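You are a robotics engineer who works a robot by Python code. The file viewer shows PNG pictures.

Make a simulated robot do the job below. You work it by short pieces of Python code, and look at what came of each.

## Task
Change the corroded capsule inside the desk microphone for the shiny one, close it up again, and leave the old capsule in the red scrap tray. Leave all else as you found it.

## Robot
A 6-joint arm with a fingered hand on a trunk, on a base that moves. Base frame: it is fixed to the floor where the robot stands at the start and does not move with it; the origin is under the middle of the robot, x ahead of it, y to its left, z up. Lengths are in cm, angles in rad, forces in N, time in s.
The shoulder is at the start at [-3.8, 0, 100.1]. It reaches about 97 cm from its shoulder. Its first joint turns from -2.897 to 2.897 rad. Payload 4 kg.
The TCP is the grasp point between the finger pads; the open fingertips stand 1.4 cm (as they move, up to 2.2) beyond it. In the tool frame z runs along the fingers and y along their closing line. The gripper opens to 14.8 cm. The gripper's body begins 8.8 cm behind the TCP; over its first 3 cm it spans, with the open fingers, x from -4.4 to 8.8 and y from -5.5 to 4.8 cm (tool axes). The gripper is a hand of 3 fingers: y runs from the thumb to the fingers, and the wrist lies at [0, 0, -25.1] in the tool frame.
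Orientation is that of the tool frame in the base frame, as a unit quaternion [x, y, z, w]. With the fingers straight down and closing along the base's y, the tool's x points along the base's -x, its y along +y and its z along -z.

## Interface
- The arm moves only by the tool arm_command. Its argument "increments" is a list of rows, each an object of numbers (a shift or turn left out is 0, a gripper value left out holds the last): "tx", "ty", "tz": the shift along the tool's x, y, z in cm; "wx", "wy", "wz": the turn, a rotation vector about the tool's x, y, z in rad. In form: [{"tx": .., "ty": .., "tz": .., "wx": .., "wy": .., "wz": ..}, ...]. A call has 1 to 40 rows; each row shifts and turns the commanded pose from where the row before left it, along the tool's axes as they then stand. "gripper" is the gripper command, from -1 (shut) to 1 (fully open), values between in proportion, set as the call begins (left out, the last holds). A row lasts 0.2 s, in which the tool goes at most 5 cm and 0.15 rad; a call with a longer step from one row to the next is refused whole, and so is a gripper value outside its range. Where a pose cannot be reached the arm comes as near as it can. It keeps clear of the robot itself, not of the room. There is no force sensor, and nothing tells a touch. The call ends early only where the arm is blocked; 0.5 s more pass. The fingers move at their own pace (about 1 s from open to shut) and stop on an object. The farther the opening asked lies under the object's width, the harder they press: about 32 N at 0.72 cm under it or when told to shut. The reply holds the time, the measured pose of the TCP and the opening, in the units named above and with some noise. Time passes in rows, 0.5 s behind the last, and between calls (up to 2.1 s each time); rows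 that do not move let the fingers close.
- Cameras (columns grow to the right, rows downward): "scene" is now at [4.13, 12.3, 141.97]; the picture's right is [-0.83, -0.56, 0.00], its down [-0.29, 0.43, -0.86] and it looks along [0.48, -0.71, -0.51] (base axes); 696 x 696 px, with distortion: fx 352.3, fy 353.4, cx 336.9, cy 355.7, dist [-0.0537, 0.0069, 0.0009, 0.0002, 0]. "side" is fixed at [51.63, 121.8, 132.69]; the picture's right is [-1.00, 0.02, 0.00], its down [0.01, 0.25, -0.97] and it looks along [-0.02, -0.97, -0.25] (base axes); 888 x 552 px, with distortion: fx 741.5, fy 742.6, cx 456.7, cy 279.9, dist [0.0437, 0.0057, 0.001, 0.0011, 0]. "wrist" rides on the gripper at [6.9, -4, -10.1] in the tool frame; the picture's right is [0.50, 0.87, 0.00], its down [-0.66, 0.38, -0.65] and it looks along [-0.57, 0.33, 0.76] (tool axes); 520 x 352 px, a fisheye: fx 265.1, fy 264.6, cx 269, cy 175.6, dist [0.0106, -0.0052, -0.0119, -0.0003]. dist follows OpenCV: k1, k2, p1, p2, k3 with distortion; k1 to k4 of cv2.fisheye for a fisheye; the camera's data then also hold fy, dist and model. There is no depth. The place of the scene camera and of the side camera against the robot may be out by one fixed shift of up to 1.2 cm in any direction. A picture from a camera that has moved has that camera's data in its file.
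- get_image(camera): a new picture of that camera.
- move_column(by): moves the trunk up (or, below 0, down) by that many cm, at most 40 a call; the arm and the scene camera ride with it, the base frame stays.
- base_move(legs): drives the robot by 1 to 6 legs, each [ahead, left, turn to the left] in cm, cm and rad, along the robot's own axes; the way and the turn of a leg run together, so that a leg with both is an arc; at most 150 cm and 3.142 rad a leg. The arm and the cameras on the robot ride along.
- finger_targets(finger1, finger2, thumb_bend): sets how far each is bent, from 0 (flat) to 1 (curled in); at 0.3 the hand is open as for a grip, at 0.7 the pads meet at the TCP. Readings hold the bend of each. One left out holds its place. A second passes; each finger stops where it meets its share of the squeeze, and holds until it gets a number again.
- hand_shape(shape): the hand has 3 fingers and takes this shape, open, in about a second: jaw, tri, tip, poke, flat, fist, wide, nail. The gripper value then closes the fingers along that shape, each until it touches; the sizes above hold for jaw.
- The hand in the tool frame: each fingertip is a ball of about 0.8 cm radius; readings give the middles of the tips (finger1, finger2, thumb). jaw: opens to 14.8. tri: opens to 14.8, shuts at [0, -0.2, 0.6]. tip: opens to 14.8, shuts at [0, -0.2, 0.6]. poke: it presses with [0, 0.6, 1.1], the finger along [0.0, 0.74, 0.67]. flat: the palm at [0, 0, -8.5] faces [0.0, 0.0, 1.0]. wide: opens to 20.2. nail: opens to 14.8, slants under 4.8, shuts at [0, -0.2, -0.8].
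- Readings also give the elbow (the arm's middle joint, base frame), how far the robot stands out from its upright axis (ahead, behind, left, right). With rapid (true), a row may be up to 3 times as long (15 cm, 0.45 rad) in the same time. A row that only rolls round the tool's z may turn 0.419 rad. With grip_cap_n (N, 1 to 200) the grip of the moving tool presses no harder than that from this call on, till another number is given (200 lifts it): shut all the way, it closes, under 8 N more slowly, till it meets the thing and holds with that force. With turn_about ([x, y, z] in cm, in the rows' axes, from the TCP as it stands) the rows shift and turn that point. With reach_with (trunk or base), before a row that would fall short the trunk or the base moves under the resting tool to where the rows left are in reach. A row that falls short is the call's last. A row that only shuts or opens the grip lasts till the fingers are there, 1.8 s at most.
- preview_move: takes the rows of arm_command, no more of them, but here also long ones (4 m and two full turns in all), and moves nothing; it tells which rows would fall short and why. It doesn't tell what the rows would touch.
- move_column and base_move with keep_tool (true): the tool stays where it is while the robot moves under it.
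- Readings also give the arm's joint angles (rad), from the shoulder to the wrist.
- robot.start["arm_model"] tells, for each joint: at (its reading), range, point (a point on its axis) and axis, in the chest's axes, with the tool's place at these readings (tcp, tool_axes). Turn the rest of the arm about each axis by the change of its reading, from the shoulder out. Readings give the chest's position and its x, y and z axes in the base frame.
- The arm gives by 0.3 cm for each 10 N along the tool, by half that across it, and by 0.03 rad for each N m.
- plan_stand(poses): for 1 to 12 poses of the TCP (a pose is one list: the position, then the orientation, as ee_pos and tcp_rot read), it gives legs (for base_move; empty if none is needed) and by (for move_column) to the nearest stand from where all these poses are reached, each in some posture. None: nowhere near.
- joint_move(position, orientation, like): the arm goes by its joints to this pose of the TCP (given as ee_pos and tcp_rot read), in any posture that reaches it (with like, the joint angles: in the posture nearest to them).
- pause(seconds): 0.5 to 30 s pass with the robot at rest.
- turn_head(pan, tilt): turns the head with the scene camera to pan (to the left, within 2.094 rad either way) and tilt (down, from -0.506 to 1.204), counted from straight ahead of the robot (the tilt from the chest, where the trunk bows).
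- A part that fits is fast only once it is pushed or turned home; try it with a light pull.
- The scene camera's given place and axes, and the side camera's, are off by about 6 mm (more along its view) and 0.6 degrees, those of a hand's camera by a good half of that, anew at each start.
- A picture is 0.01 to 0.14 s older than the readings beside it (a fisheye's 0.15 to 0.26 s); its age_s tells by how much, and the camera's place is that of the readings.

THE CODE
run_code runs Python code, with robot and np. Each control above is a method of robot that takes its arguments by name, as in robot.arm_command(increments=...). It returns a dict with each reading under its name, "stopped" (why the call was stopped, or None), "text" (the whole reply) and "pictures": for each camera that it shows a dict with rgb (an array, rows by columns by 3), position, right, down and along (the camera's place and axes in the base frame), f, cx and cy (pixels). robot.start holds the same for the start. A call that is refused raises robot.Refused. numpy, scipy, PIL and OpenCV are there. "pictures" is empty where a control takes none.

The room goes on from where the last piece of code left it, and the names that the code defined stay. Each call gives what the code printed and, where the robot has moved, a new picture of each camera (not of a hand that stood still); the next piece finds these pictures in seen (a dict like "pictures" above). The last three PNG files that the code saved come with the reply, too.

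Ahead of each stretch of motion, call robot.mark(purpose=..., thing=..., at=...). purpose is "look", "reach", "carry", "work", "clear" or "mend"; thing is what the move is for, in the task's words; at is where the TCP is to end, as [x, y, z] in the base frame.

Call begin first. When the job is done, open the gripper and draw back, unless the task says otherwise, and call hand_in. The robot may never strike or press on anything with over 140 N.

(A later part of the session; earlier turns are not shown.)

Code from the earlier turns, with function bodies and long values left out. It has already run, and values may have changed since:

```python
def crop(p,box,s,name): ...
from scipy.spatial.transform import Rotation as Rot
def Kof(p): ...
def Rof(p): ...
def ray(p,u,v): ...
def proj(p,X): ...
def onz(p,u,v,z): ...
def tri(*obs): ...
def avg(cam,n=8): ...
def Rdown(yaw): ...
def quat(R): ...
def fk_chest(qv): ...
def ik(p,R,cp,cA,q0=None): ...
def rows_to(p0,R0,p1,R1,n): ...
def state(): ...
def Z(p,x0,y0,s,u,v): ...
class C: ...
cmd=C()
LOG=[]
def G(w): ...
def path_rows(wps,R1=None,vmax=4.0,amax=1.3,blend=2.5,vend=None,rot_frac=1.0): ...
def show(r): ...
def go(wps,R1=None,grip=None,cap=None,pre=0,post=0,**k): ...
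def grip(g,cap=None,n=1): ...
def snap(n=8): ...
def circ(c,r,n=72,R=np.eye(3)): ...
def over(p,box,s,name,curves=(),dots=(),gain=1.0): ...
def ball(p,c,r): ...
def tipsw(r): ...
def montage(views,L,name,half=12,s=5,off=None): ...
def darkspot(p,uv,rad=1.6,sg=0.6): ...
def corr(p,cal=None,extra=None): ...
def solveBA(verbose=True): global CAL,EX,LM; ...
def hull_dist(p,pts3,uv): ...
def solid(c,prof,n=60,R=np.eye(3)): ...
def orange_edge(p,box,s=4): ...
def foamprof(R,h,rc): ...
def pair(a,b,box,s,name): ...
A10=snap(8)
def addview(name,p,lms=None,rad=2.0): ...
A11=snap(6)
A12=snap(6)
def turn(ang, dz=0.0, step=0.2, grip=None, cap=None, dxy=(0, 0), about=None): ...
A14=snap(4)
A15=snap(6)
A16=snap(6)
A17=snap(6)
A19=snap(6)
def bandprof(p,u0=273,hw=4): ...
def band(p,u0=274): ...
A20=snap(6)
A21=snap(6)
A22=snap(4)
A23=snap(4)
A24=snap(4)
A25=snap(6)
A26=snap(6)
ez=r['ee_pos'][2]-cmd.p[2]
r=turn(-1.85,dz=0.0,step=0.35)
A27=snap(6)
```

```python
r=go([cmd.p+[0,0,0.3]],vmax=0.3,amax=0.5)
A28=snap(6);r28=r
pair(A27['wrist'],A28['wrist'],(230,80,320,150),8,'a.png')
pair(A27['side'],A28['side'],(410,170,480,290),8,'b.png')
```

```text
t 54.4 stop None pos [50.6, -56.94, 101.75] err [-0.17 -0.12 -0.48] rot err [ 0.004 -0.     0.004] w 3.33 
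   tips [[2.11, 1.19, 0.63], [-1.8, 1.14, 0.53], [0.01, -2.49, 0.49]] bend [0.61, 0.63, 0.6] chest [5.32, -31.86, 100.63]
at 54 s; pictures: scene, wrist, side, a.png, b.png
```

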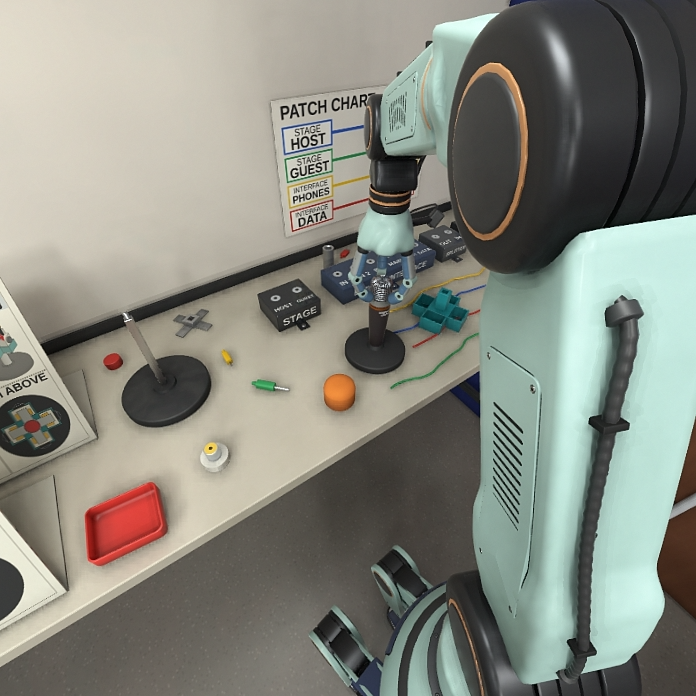

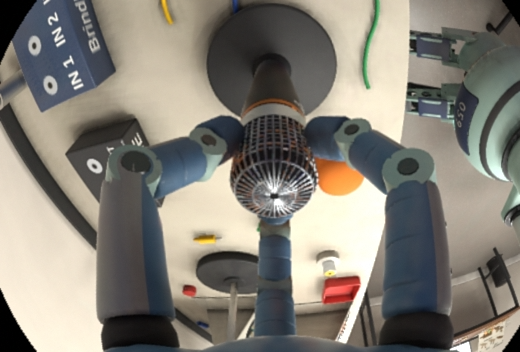

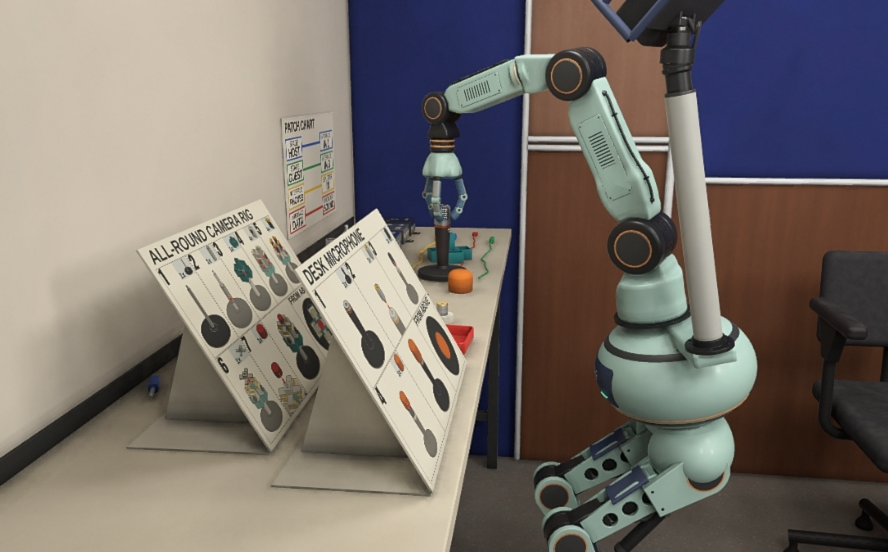

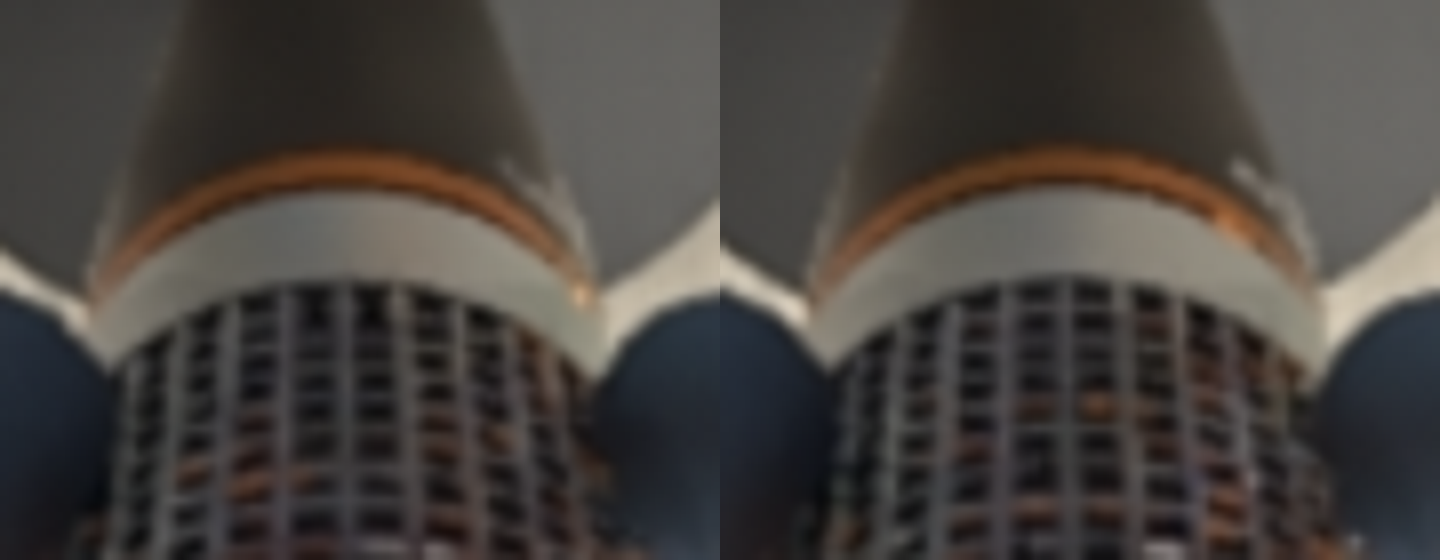

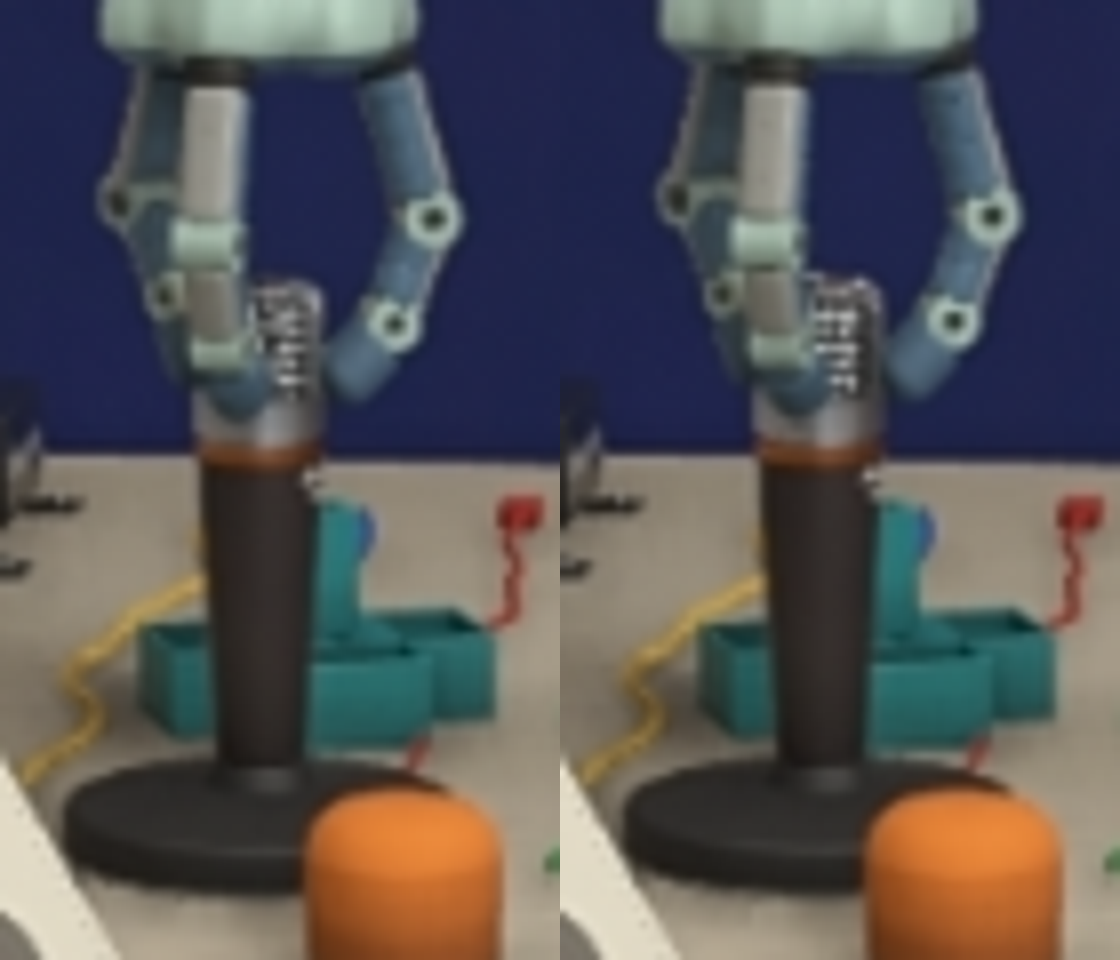

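```python
def turn(ang,dz=0.,step=0.2,grip=None,cap=None,dxy=(0,0),pre=0,pre_dz=0.):
    n=max(2,int(np.ceil(abs(ang)/step))+1)
    w=np.ones(n);w[0]=w[-1]=.5;w/=w.sum()
    rows=[];Rp=cmd.R.copy();D=np.array([dxy[0],dxy[1],dz])
    for i in range(pre):
        d=Rp.T@np.array([0,0,pre_dz/pre]);rows.append(dict(tx=float(d[0]),ty=float(d[1]),tz=float(d[2])))
    for k in w:
        d=Rp.T@(D*k);rows.append(dict(tx=float(d[0]),ty=float(d[1]),tz=float(d[2]),wz=float(ang*k)));Rp=Rp@Rot.from_rotvec([0,0,ang*k]).as_matrix()
    kw={}
    if grip is not None: kw['gripper']=grip
    if cap is not None: kw['grip_cap_n']=cap
    r=robot.arm_command(increments=rows,**kw);cmd.R=Rp;cmd.p=cmd.p+D+[0,0,pre_dz if pre else 0];LOG.append(r);show(r)
    print('   q',r['joint angles'],r.get("joints allow a turn about the tool's z of"))
    if r['stopped']: print(r['text'])
    return r
robot.mark(purpose='reach',thing='grille, new grip for unscrewing',at=[50.7,-56.95,101.7])
r=turn(5.6,step=0.41,grip=G(5.2),pre=3,pre_dz=-0.55)
A29=snap(4);r29=r
robot.mark(purpose='work',thing='unscrew the grille',at=[50.7,-56.95,102.1])
r=grip(-1,cap=20)
r=turn(-1.4,dz=0.33,step=0.35)
A30=snap(6);r30=r
pair(A29['wrist'],A30['wrist'],(230,80,320,150),8,'a.png')
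pair(A29['side'],A30['side'],(410,170,480,290),8,'b.png')
```

```text
t 58.4 stop None pos [50.62, -57.0, 101.93] err [-0.15 -0.18  0.25] rot err [ 0.003 -0.003  0.001] w 5.28 
   tips [[2.98, 1.65, 0.58], [-2.93, 1.65, 0.67], [-0.03, -3.48, 0.63]] bend [0.56, 0.56, 0.56] chest [5.27, -31.83, 100.63]
   q [0.599, 0.148, 0.0, 1.581, 0.119, 1.248, 2.656] [0.349, -5.585]
t 60.0 stop None pos [50.58, -56.98, 101.78] err [-0.19 -0.16  0.1 ] rot err [ 0.003 -0.003  0.002] w 3.52 
   tips [[1.96, 1.19, 0.45], [-2.0, 1.21, 0.45], [0.01, -2.38, 0.54]] bend [0.62, 0.62, 0.6] chest [5.28, -31.83, 100.63]
t 61.4 stop None pos [50.61, -56.88, 101.88] err [-0.16 -0.06 -0.13] rot err [0.002 0.002 0.   ] w 3.47 
   tips [[1.96, 1.19, 0.45], [-2.0, 1.21, 0.45], [0.01, -2.38, 0.54]] bend [0.62, 0.62, 0.61] chest [5.28, -31.84, 100.63]
   q [0.599, 0.152, 0.0, 1.576, 0.119, 1.253, 1.258] [1.745, -4.189]
at 61 s; pictures: scene, wrist, side, a.png, b.png
```

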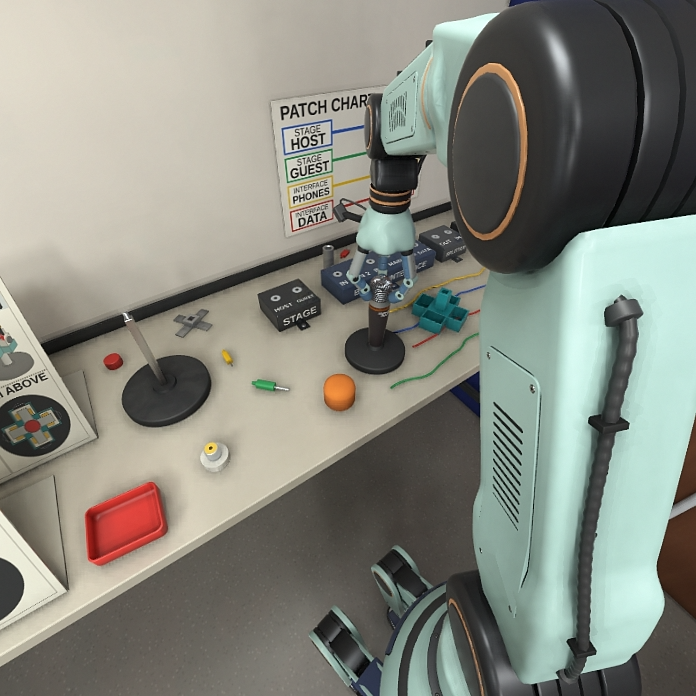

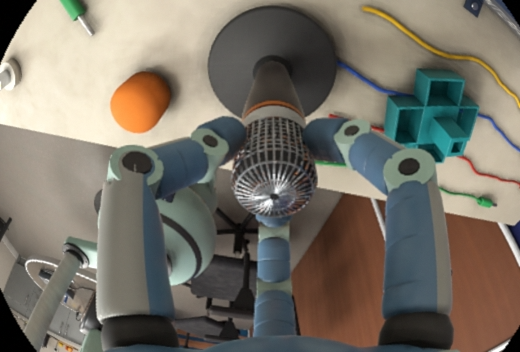

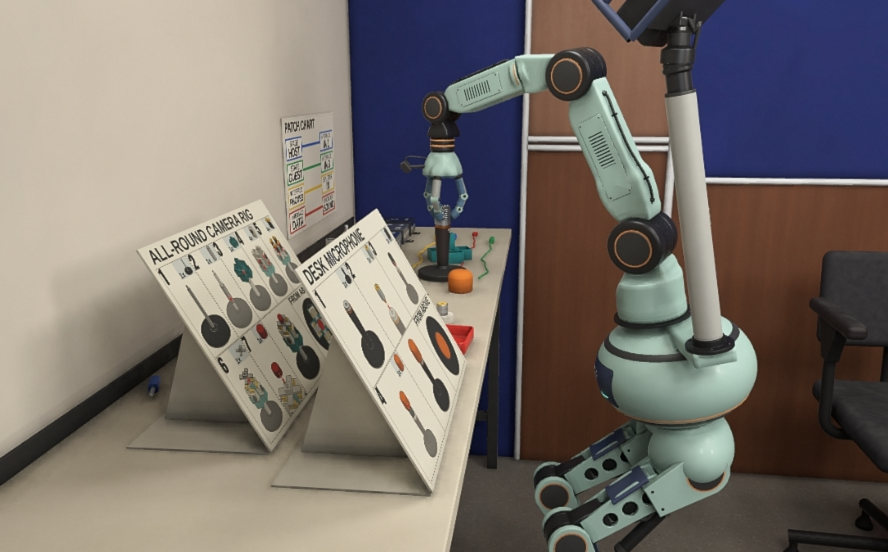

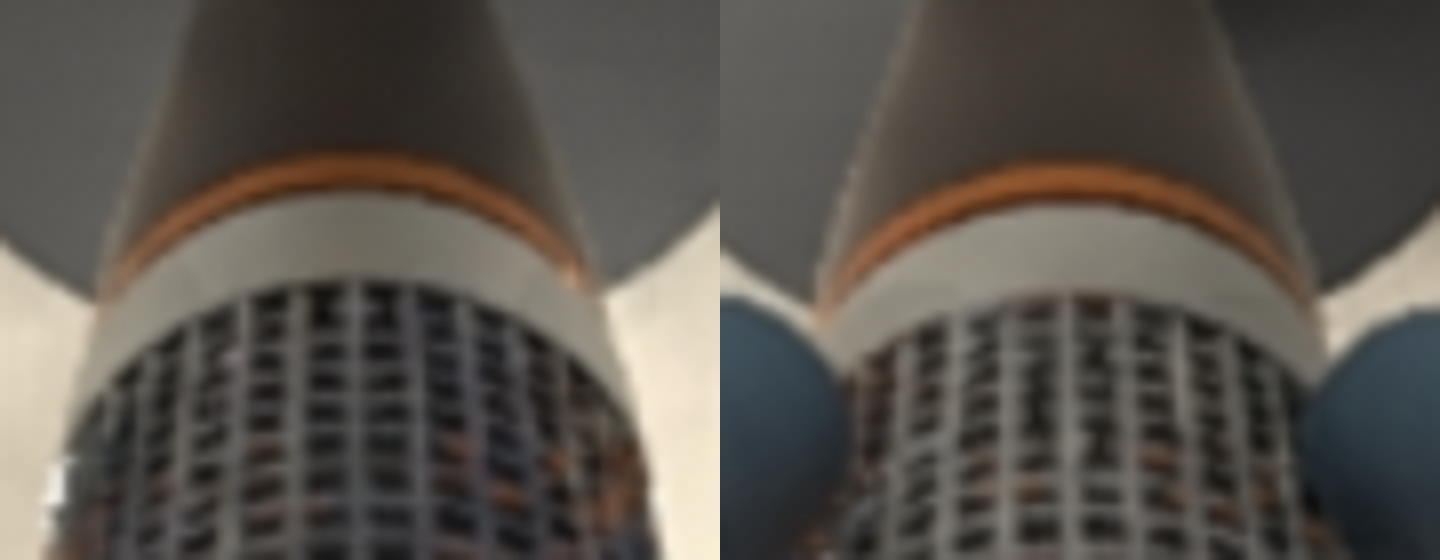

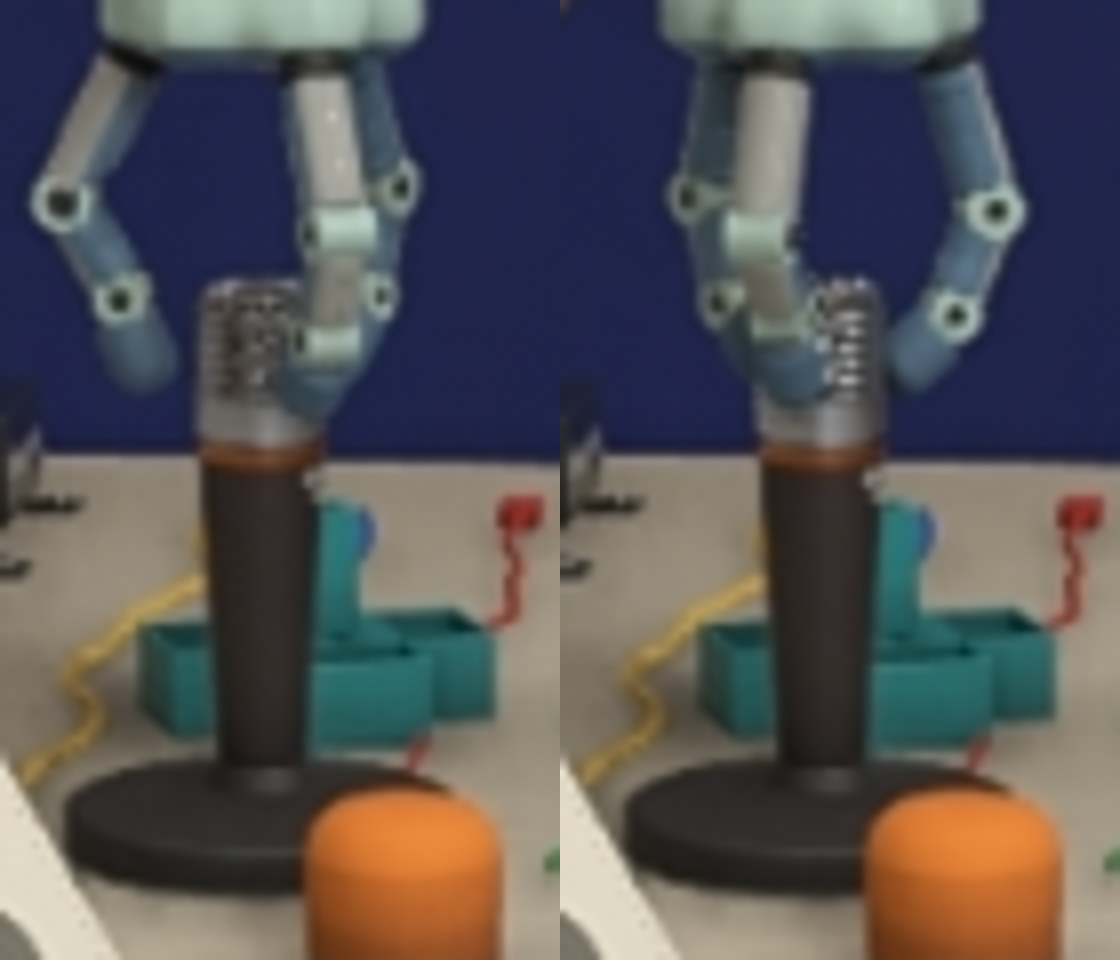

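```python
r=turn(-2.8,dz=0.1,step=0.38)
A31=snap(6);r31=r
pair(A30['wrist'],A31['wrist'],(230,80,320,150),8,'a.png')
pair(A30['side'],A31['side'],(410,170,480,290),8,'b.png')
```

```text
t 63.5 stop None pos [50.67, -57.08, 102.04] err [-0.1  -0.26 -0.07] rot err [ 0.004 -0.001  0.008] w 3.45 
   tips [[1.96, 1.19, 0.45], [-1.92, 1.26, 0.55], [0.01, -2.38, 0.54]] bend [0.62, 0.62, 0.61] chest [5.28, -31.84, 100.63]
   q [0.6, 0.152, 0.0, 1.576, 0.12, 1.255, -1.55] [4.538, -1.396]
at 64 s; pictures: scene, wrist, side, a.png, b.png
```

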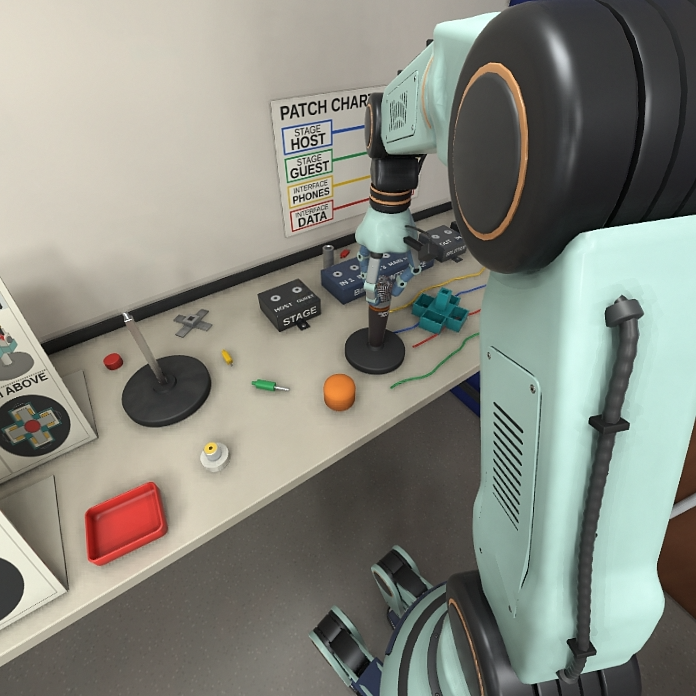

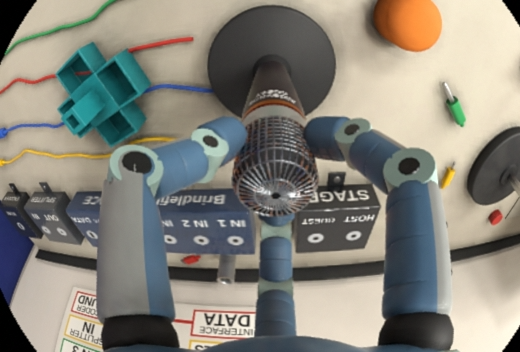

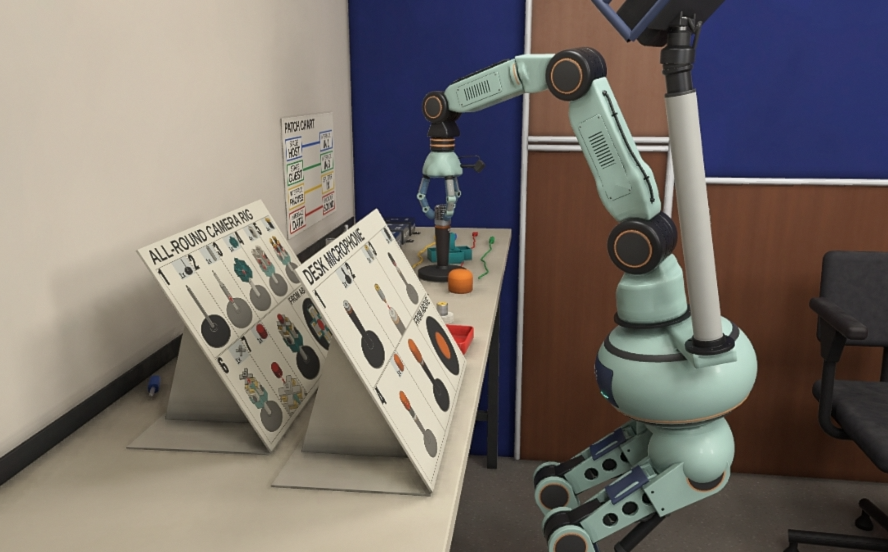

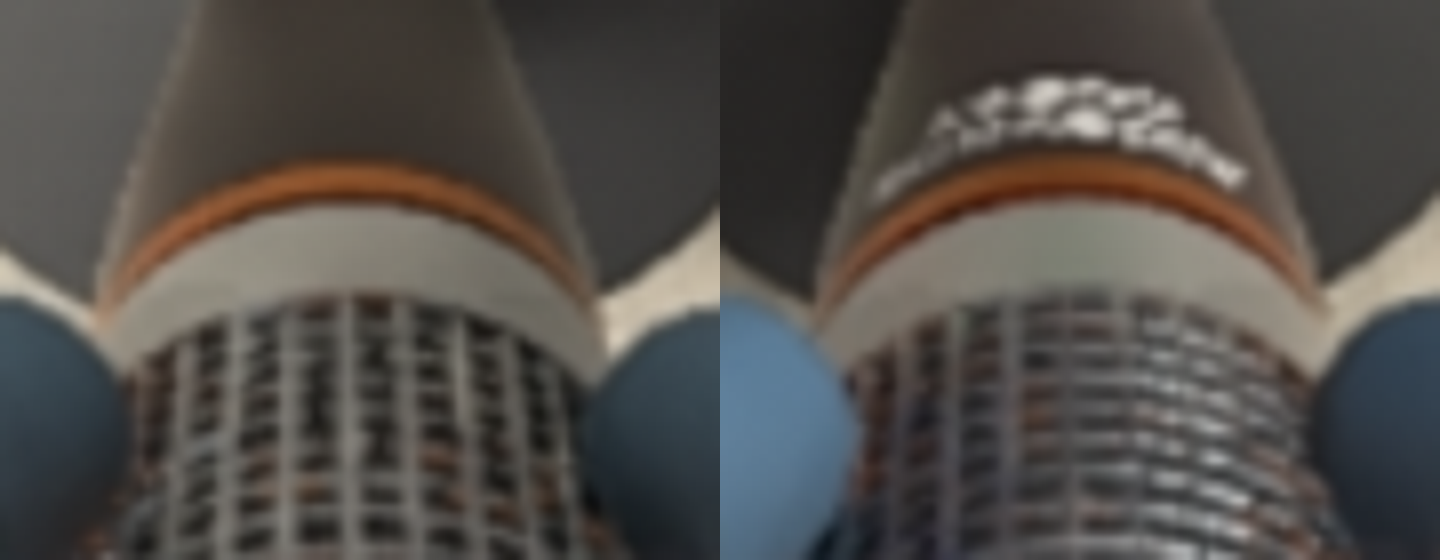

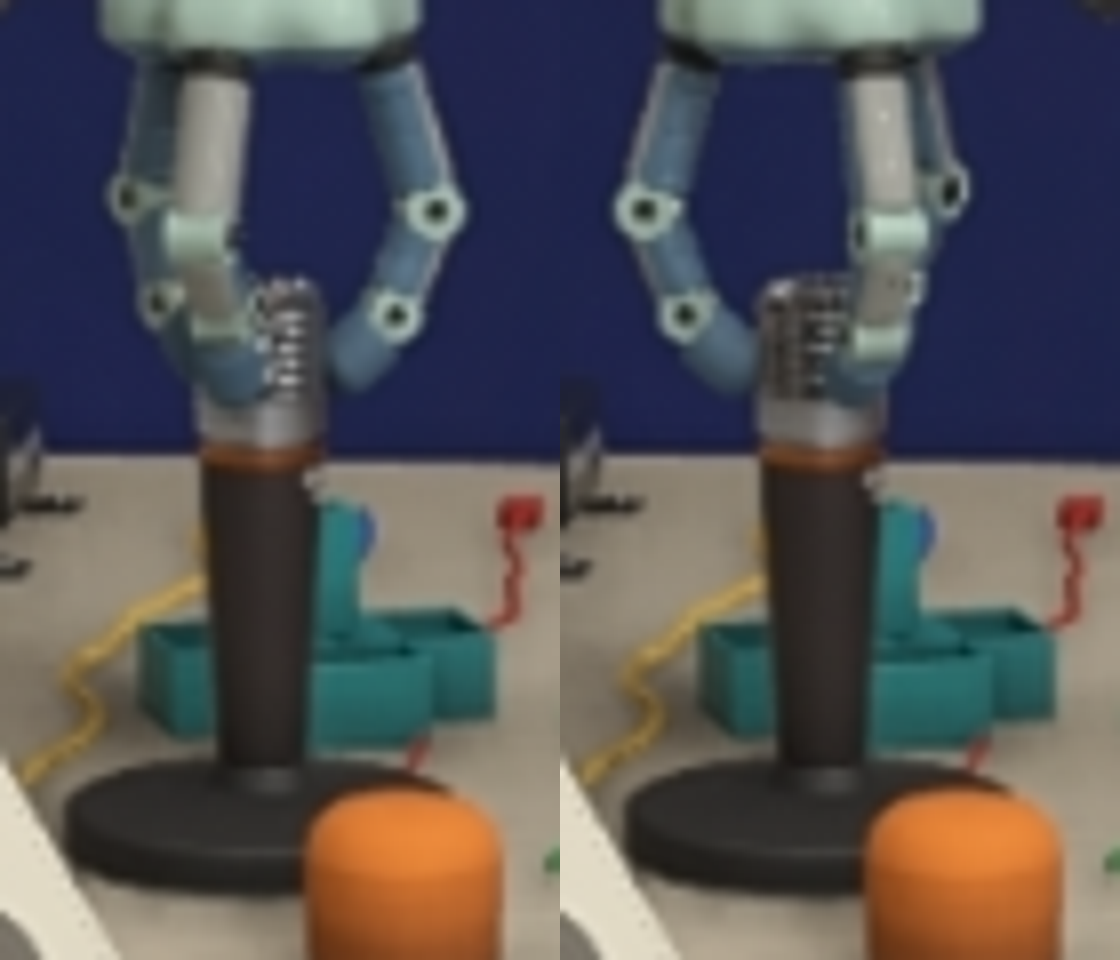

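```python
from scipy.ndimage import map_coordinates, gaussian_filter1d
def gap(p,u0=273.5,plot=False):
    v=np.arange(92,124,0.1);us=np.arange(-14,15,1.0)
    best=None
    for uc in np.arange(271,279,1.0):
        U=uc+us[None,:]+0*v[:,None];Vv=v[:,None]+us[None,:]**2/(2*31.)
        im=np.stack([map_coordinates(p['rgb'][...,c].astype(float),[Vv,U],order=3) for c in range(3)],-1).mean(1)
        sc=np.abs(np.diff(im[:,2])).max()
        if best is None or sc>best[0]: best=(sc,im,uc)
    im=best[1];Y=im@[.3,.59,.11];d=gaussian_filter1d(np.gradient(Y),3)
    o=im[:,0]-im[:,2];k=o.argmax()
    do=gaussian_filter1d(np.gradient(o),3);e0=k-40+do[k-40:k].argmax()
    db=gaussian_filter1d(np.gradient(im[:,2]),3);e1=k+db[k:k+60].argmax()
    return round(v[e0],2),round(v[e1],2),round(v[e1]-v[e0],2),best[2]
for tot,a in [(0,A11),(0,A12),(0,A14),(.48,A15),(.48,A16),(.48,A17),(1.78,A19),(3.48,A20),(6.08,A21),(6.08,A22),(6.08,A23),(7.98,A25),(9.83,A26),(11.68,A27),(11.68,A28),(11.68,A29),(13.08,A30),(15.88,A31)]:
    print(tot,gap(a['wrist']))
```

```text
0 (np.float64(102.6), np.float64(105.7), np.float64(3.1), np.float64(276.0))
0 (np.float64(103.8), np.float64(106.9), np.float64(3.1), np.float64(277.0))
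0 (np.float64(102.2), np.float64(105.3), np.float64(3.1), np.float64(276.0))
0.48 (np.float64(102.2), np.float64(105.4), np.float64(3.2), np.float64(277.0))
0.48 (np.float64(102.6), np.float64(105.8), np.float64(3.2), np.float64(275.0))
0.48 (np.float64(101.5), np.float64(104.6), np.float64(3.1), np.float64(274.0))
1.78 (np.float64(102.5), np.float64(105.9), np.float64(3.4), np.float64(274.0))
3.48 (np.float64(103.0), np.float64(106.4), np.float64(3.4), np.float64(273.0))
6.08 (np.float64(100.8), np.float64(104.8), np.float64(4.0), np.float64(273.0))
6.08 (np.float64(97.6), np.float64(101.4), np.float64(3.8), np.float64(271.0))
6.08 (np.float64(98.7), np.float64(102.7), np.float64(4.0), np.float64(272.0))
7.98 (np.float64(99.8), np.float64(104.0), np.float64(4.2), np.float64(274.0))
9.83 (np.float64(99.6), np.float64(103.9), np.float64(4.3), np.float64(272.0))
11.68 (np.float64(98.3), np.float64(103.2), np.float64(4.9), np.float64(273.0))
11.68 (np.float64(97.9), np.float64(102.7), np.float64(4.8), np.float64(273.0))
11.68 (np.float64(98.5), np.float64(103.3), np.float64(4.8), np.float64(274.0))
13.08 (np.float64(99.7), np.float64(104.8), np.float64(5.1), np.float64(273.0))
15.88 (np.float64(98.7), np.float64(104.0), np.float64(5.3), np.float64(273.0))
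at 64 s; pictures: none, as the robot has not moved
```

```python
r=turn(-1.4,dz=0.2,step=0.38)
A32=snap(6);r32=r
print(gap(A32['wrist']))
pair(A31['wrist'],A32['wrist'],(230,80,320,150),8,'a.png')
pair(A31['side'],A32['side'],(410,170,480,290),8,'b.png')
```

```text
t 65.0 stop None pos [50.71, -56.85, 102.09] err [-0.06 -0.03 -0.22] rot err [-0.    -0.004 -0.   ] w 3.45 
   tips [[1.97, 1.39, 0.49], [-1.99, 1.28, 0.55], [0.01, -2.38, 0.54]] bend [0.62, 0.62, 0.61] chest [5.32, -31.87, 100.64]
   q [0.599, 0.147, 0.0, 1.58, 0.119, 1.251, -2.939] [5.934, 0.0]
(np.float64(98.1), np.float64(103.6), np.float64(5.5), np.float64(274.0))
at 65 s; pictures: scene, wrist, side, a.png, b.png
```

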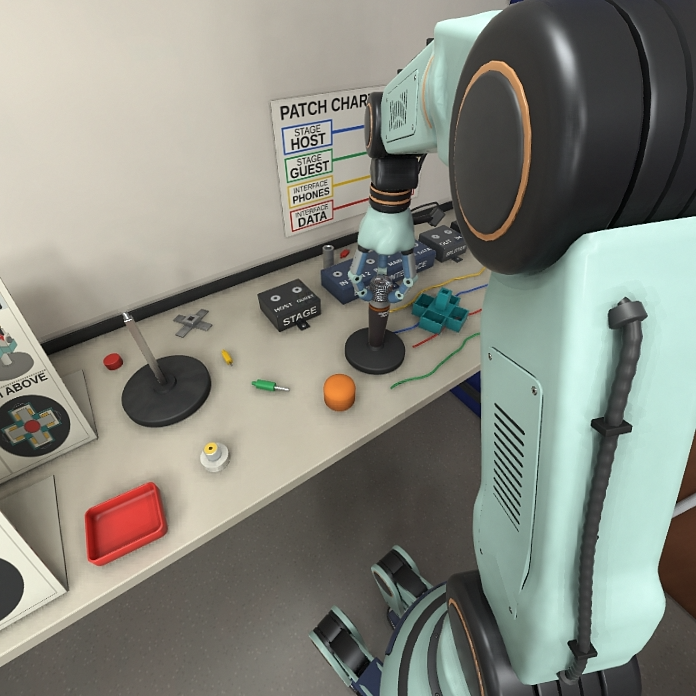

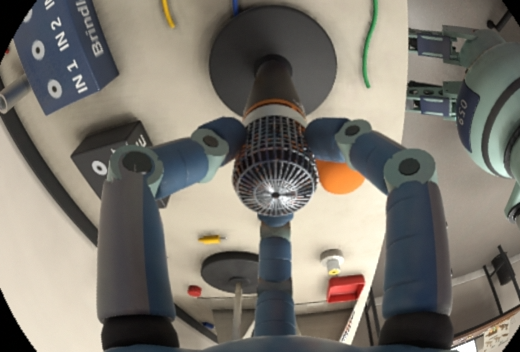

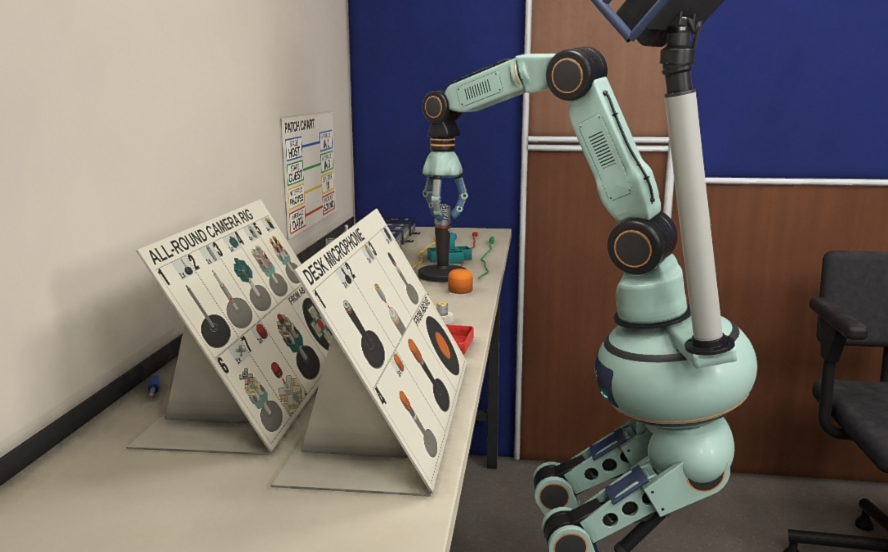

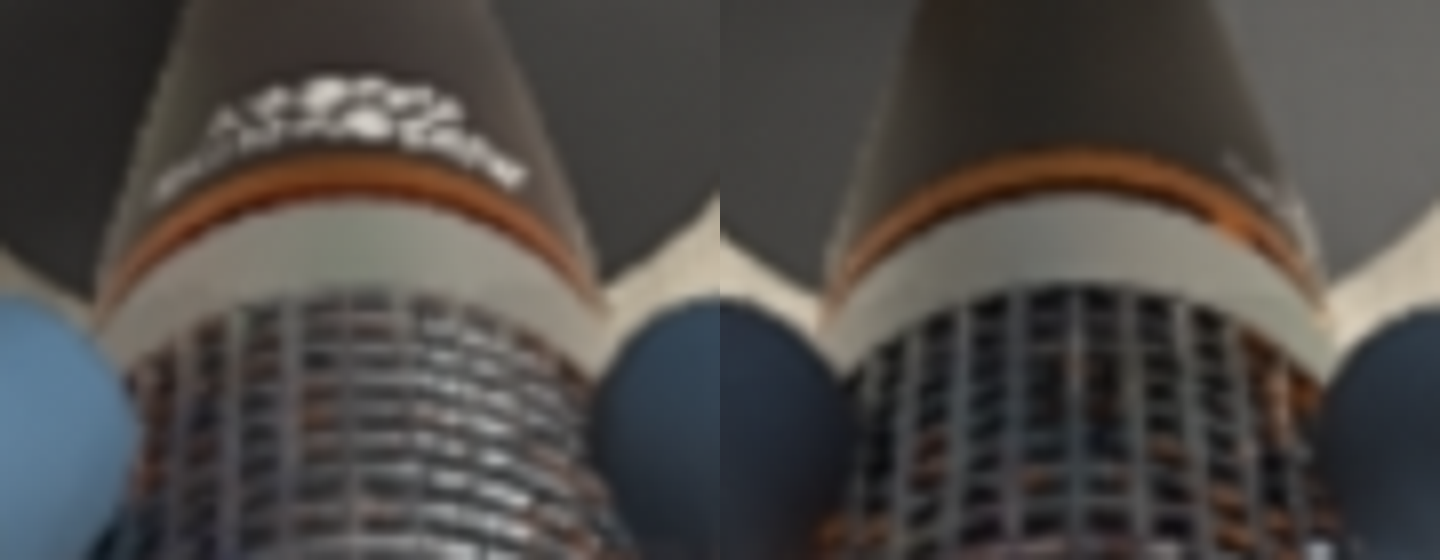

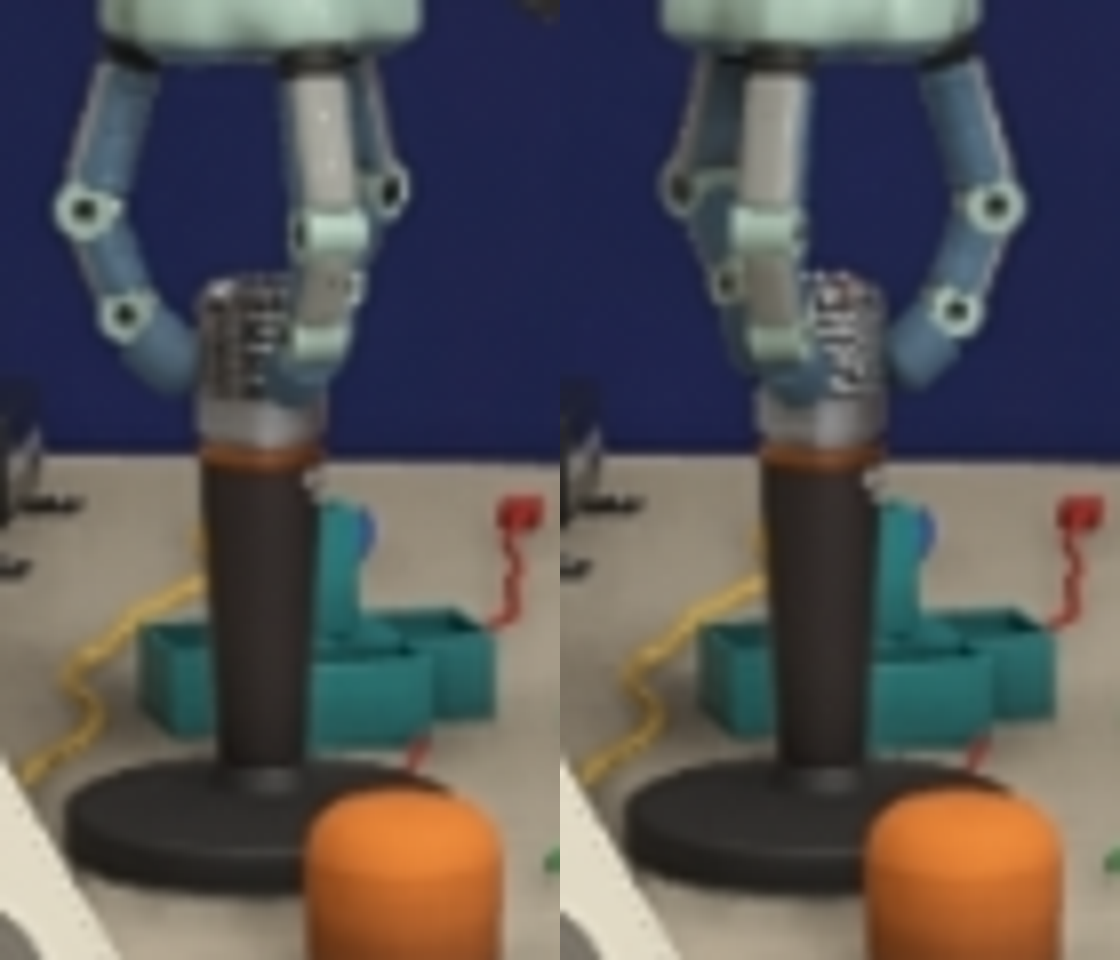

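```python
robot.mark(purpose='reach',thing='grille, new grip for unscrewing',at=[50.65,-56.95,101.8])
r=turn(5.6,step=0.41,grip=G(5.2),pre=3,pre_dz=-0.62)
A33=snap(4);r33=r
robot.mark(purpose='work',thing='unscrew the grille',at=[50.65,-56.95,102.2])
r=grip(-1,cap=20)
r=turn(-2.2,dz=0.35,step=0.38)
A34=snap(6);r34=r
print(gap(A33['wrist']),gap(A34['wrist']))
pair(A33['wrist'],A34['wrist'],(230,80,320,150),8,'a.png')
pair(A33['side'],A34['side'],(410,170,480,290),8,'b.png')
pair(A10['scene'],A34['scene'],(335,245,425,385),7,'c.png')
```

```text
t 69.0 stop None pos [50.79, -56.88, 101.81] err [ 0.02 -0.06  0.12] rot err [0.    0.    0.002] w 5.33 
   tips [[2.94, 1.64, 0.53], [-3.0, 1.71, 0.62], [0.05, -3.42, 0.54]] bend [0.56, 0.56, 0.55] chest [5.29, -31.9, 100.64]
   q [0.595, 0.152, 0.0, 1.578, 0.117, 1.248, 2.662] [0.349, -5.585]
t 70.7 stop None pos [50.73, -56.84, 101.88] err [-0.04 -0.02  0.19] rot err [-0.    -0.003  0.005] w 3.54 
   tips [[2.18, 1.18, 0.57], [-2.06, 1.2, 0.53], [0.05, -2.43, 0.5]] bend [0.62, 0.62, 0.6] chest [5.3, -31.92, 100.64]
t 72.6 stop None pos [50.52, -56.97, 102.14] err [-0.25 -0.15  0.1 ] rot err [-0.001 -0.004  0.005] w 3.43 
   tips [[2.12, 1.2, 0.65], [-2.06, 1.2, 0.53], [0.01, -2.33, 0.55]] bend [0.62, 0.62, 0.61] chest [5.3, -31.91, 100.64]
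   q [0.6, 0.145, 0.0, 1.581, 0.119, 1.25, 0.454] [2.443, -3.316]
(np.float64(100.9), np.float64(106.7), np.float64(5.8), np.float64(274.0)) (np.float64(97.2), np.float64(105.3), np.float64(8.1), np.float64(274.0))
at 73 s; pictures: scene, wrist, side, a.png, b.png, c.png
```

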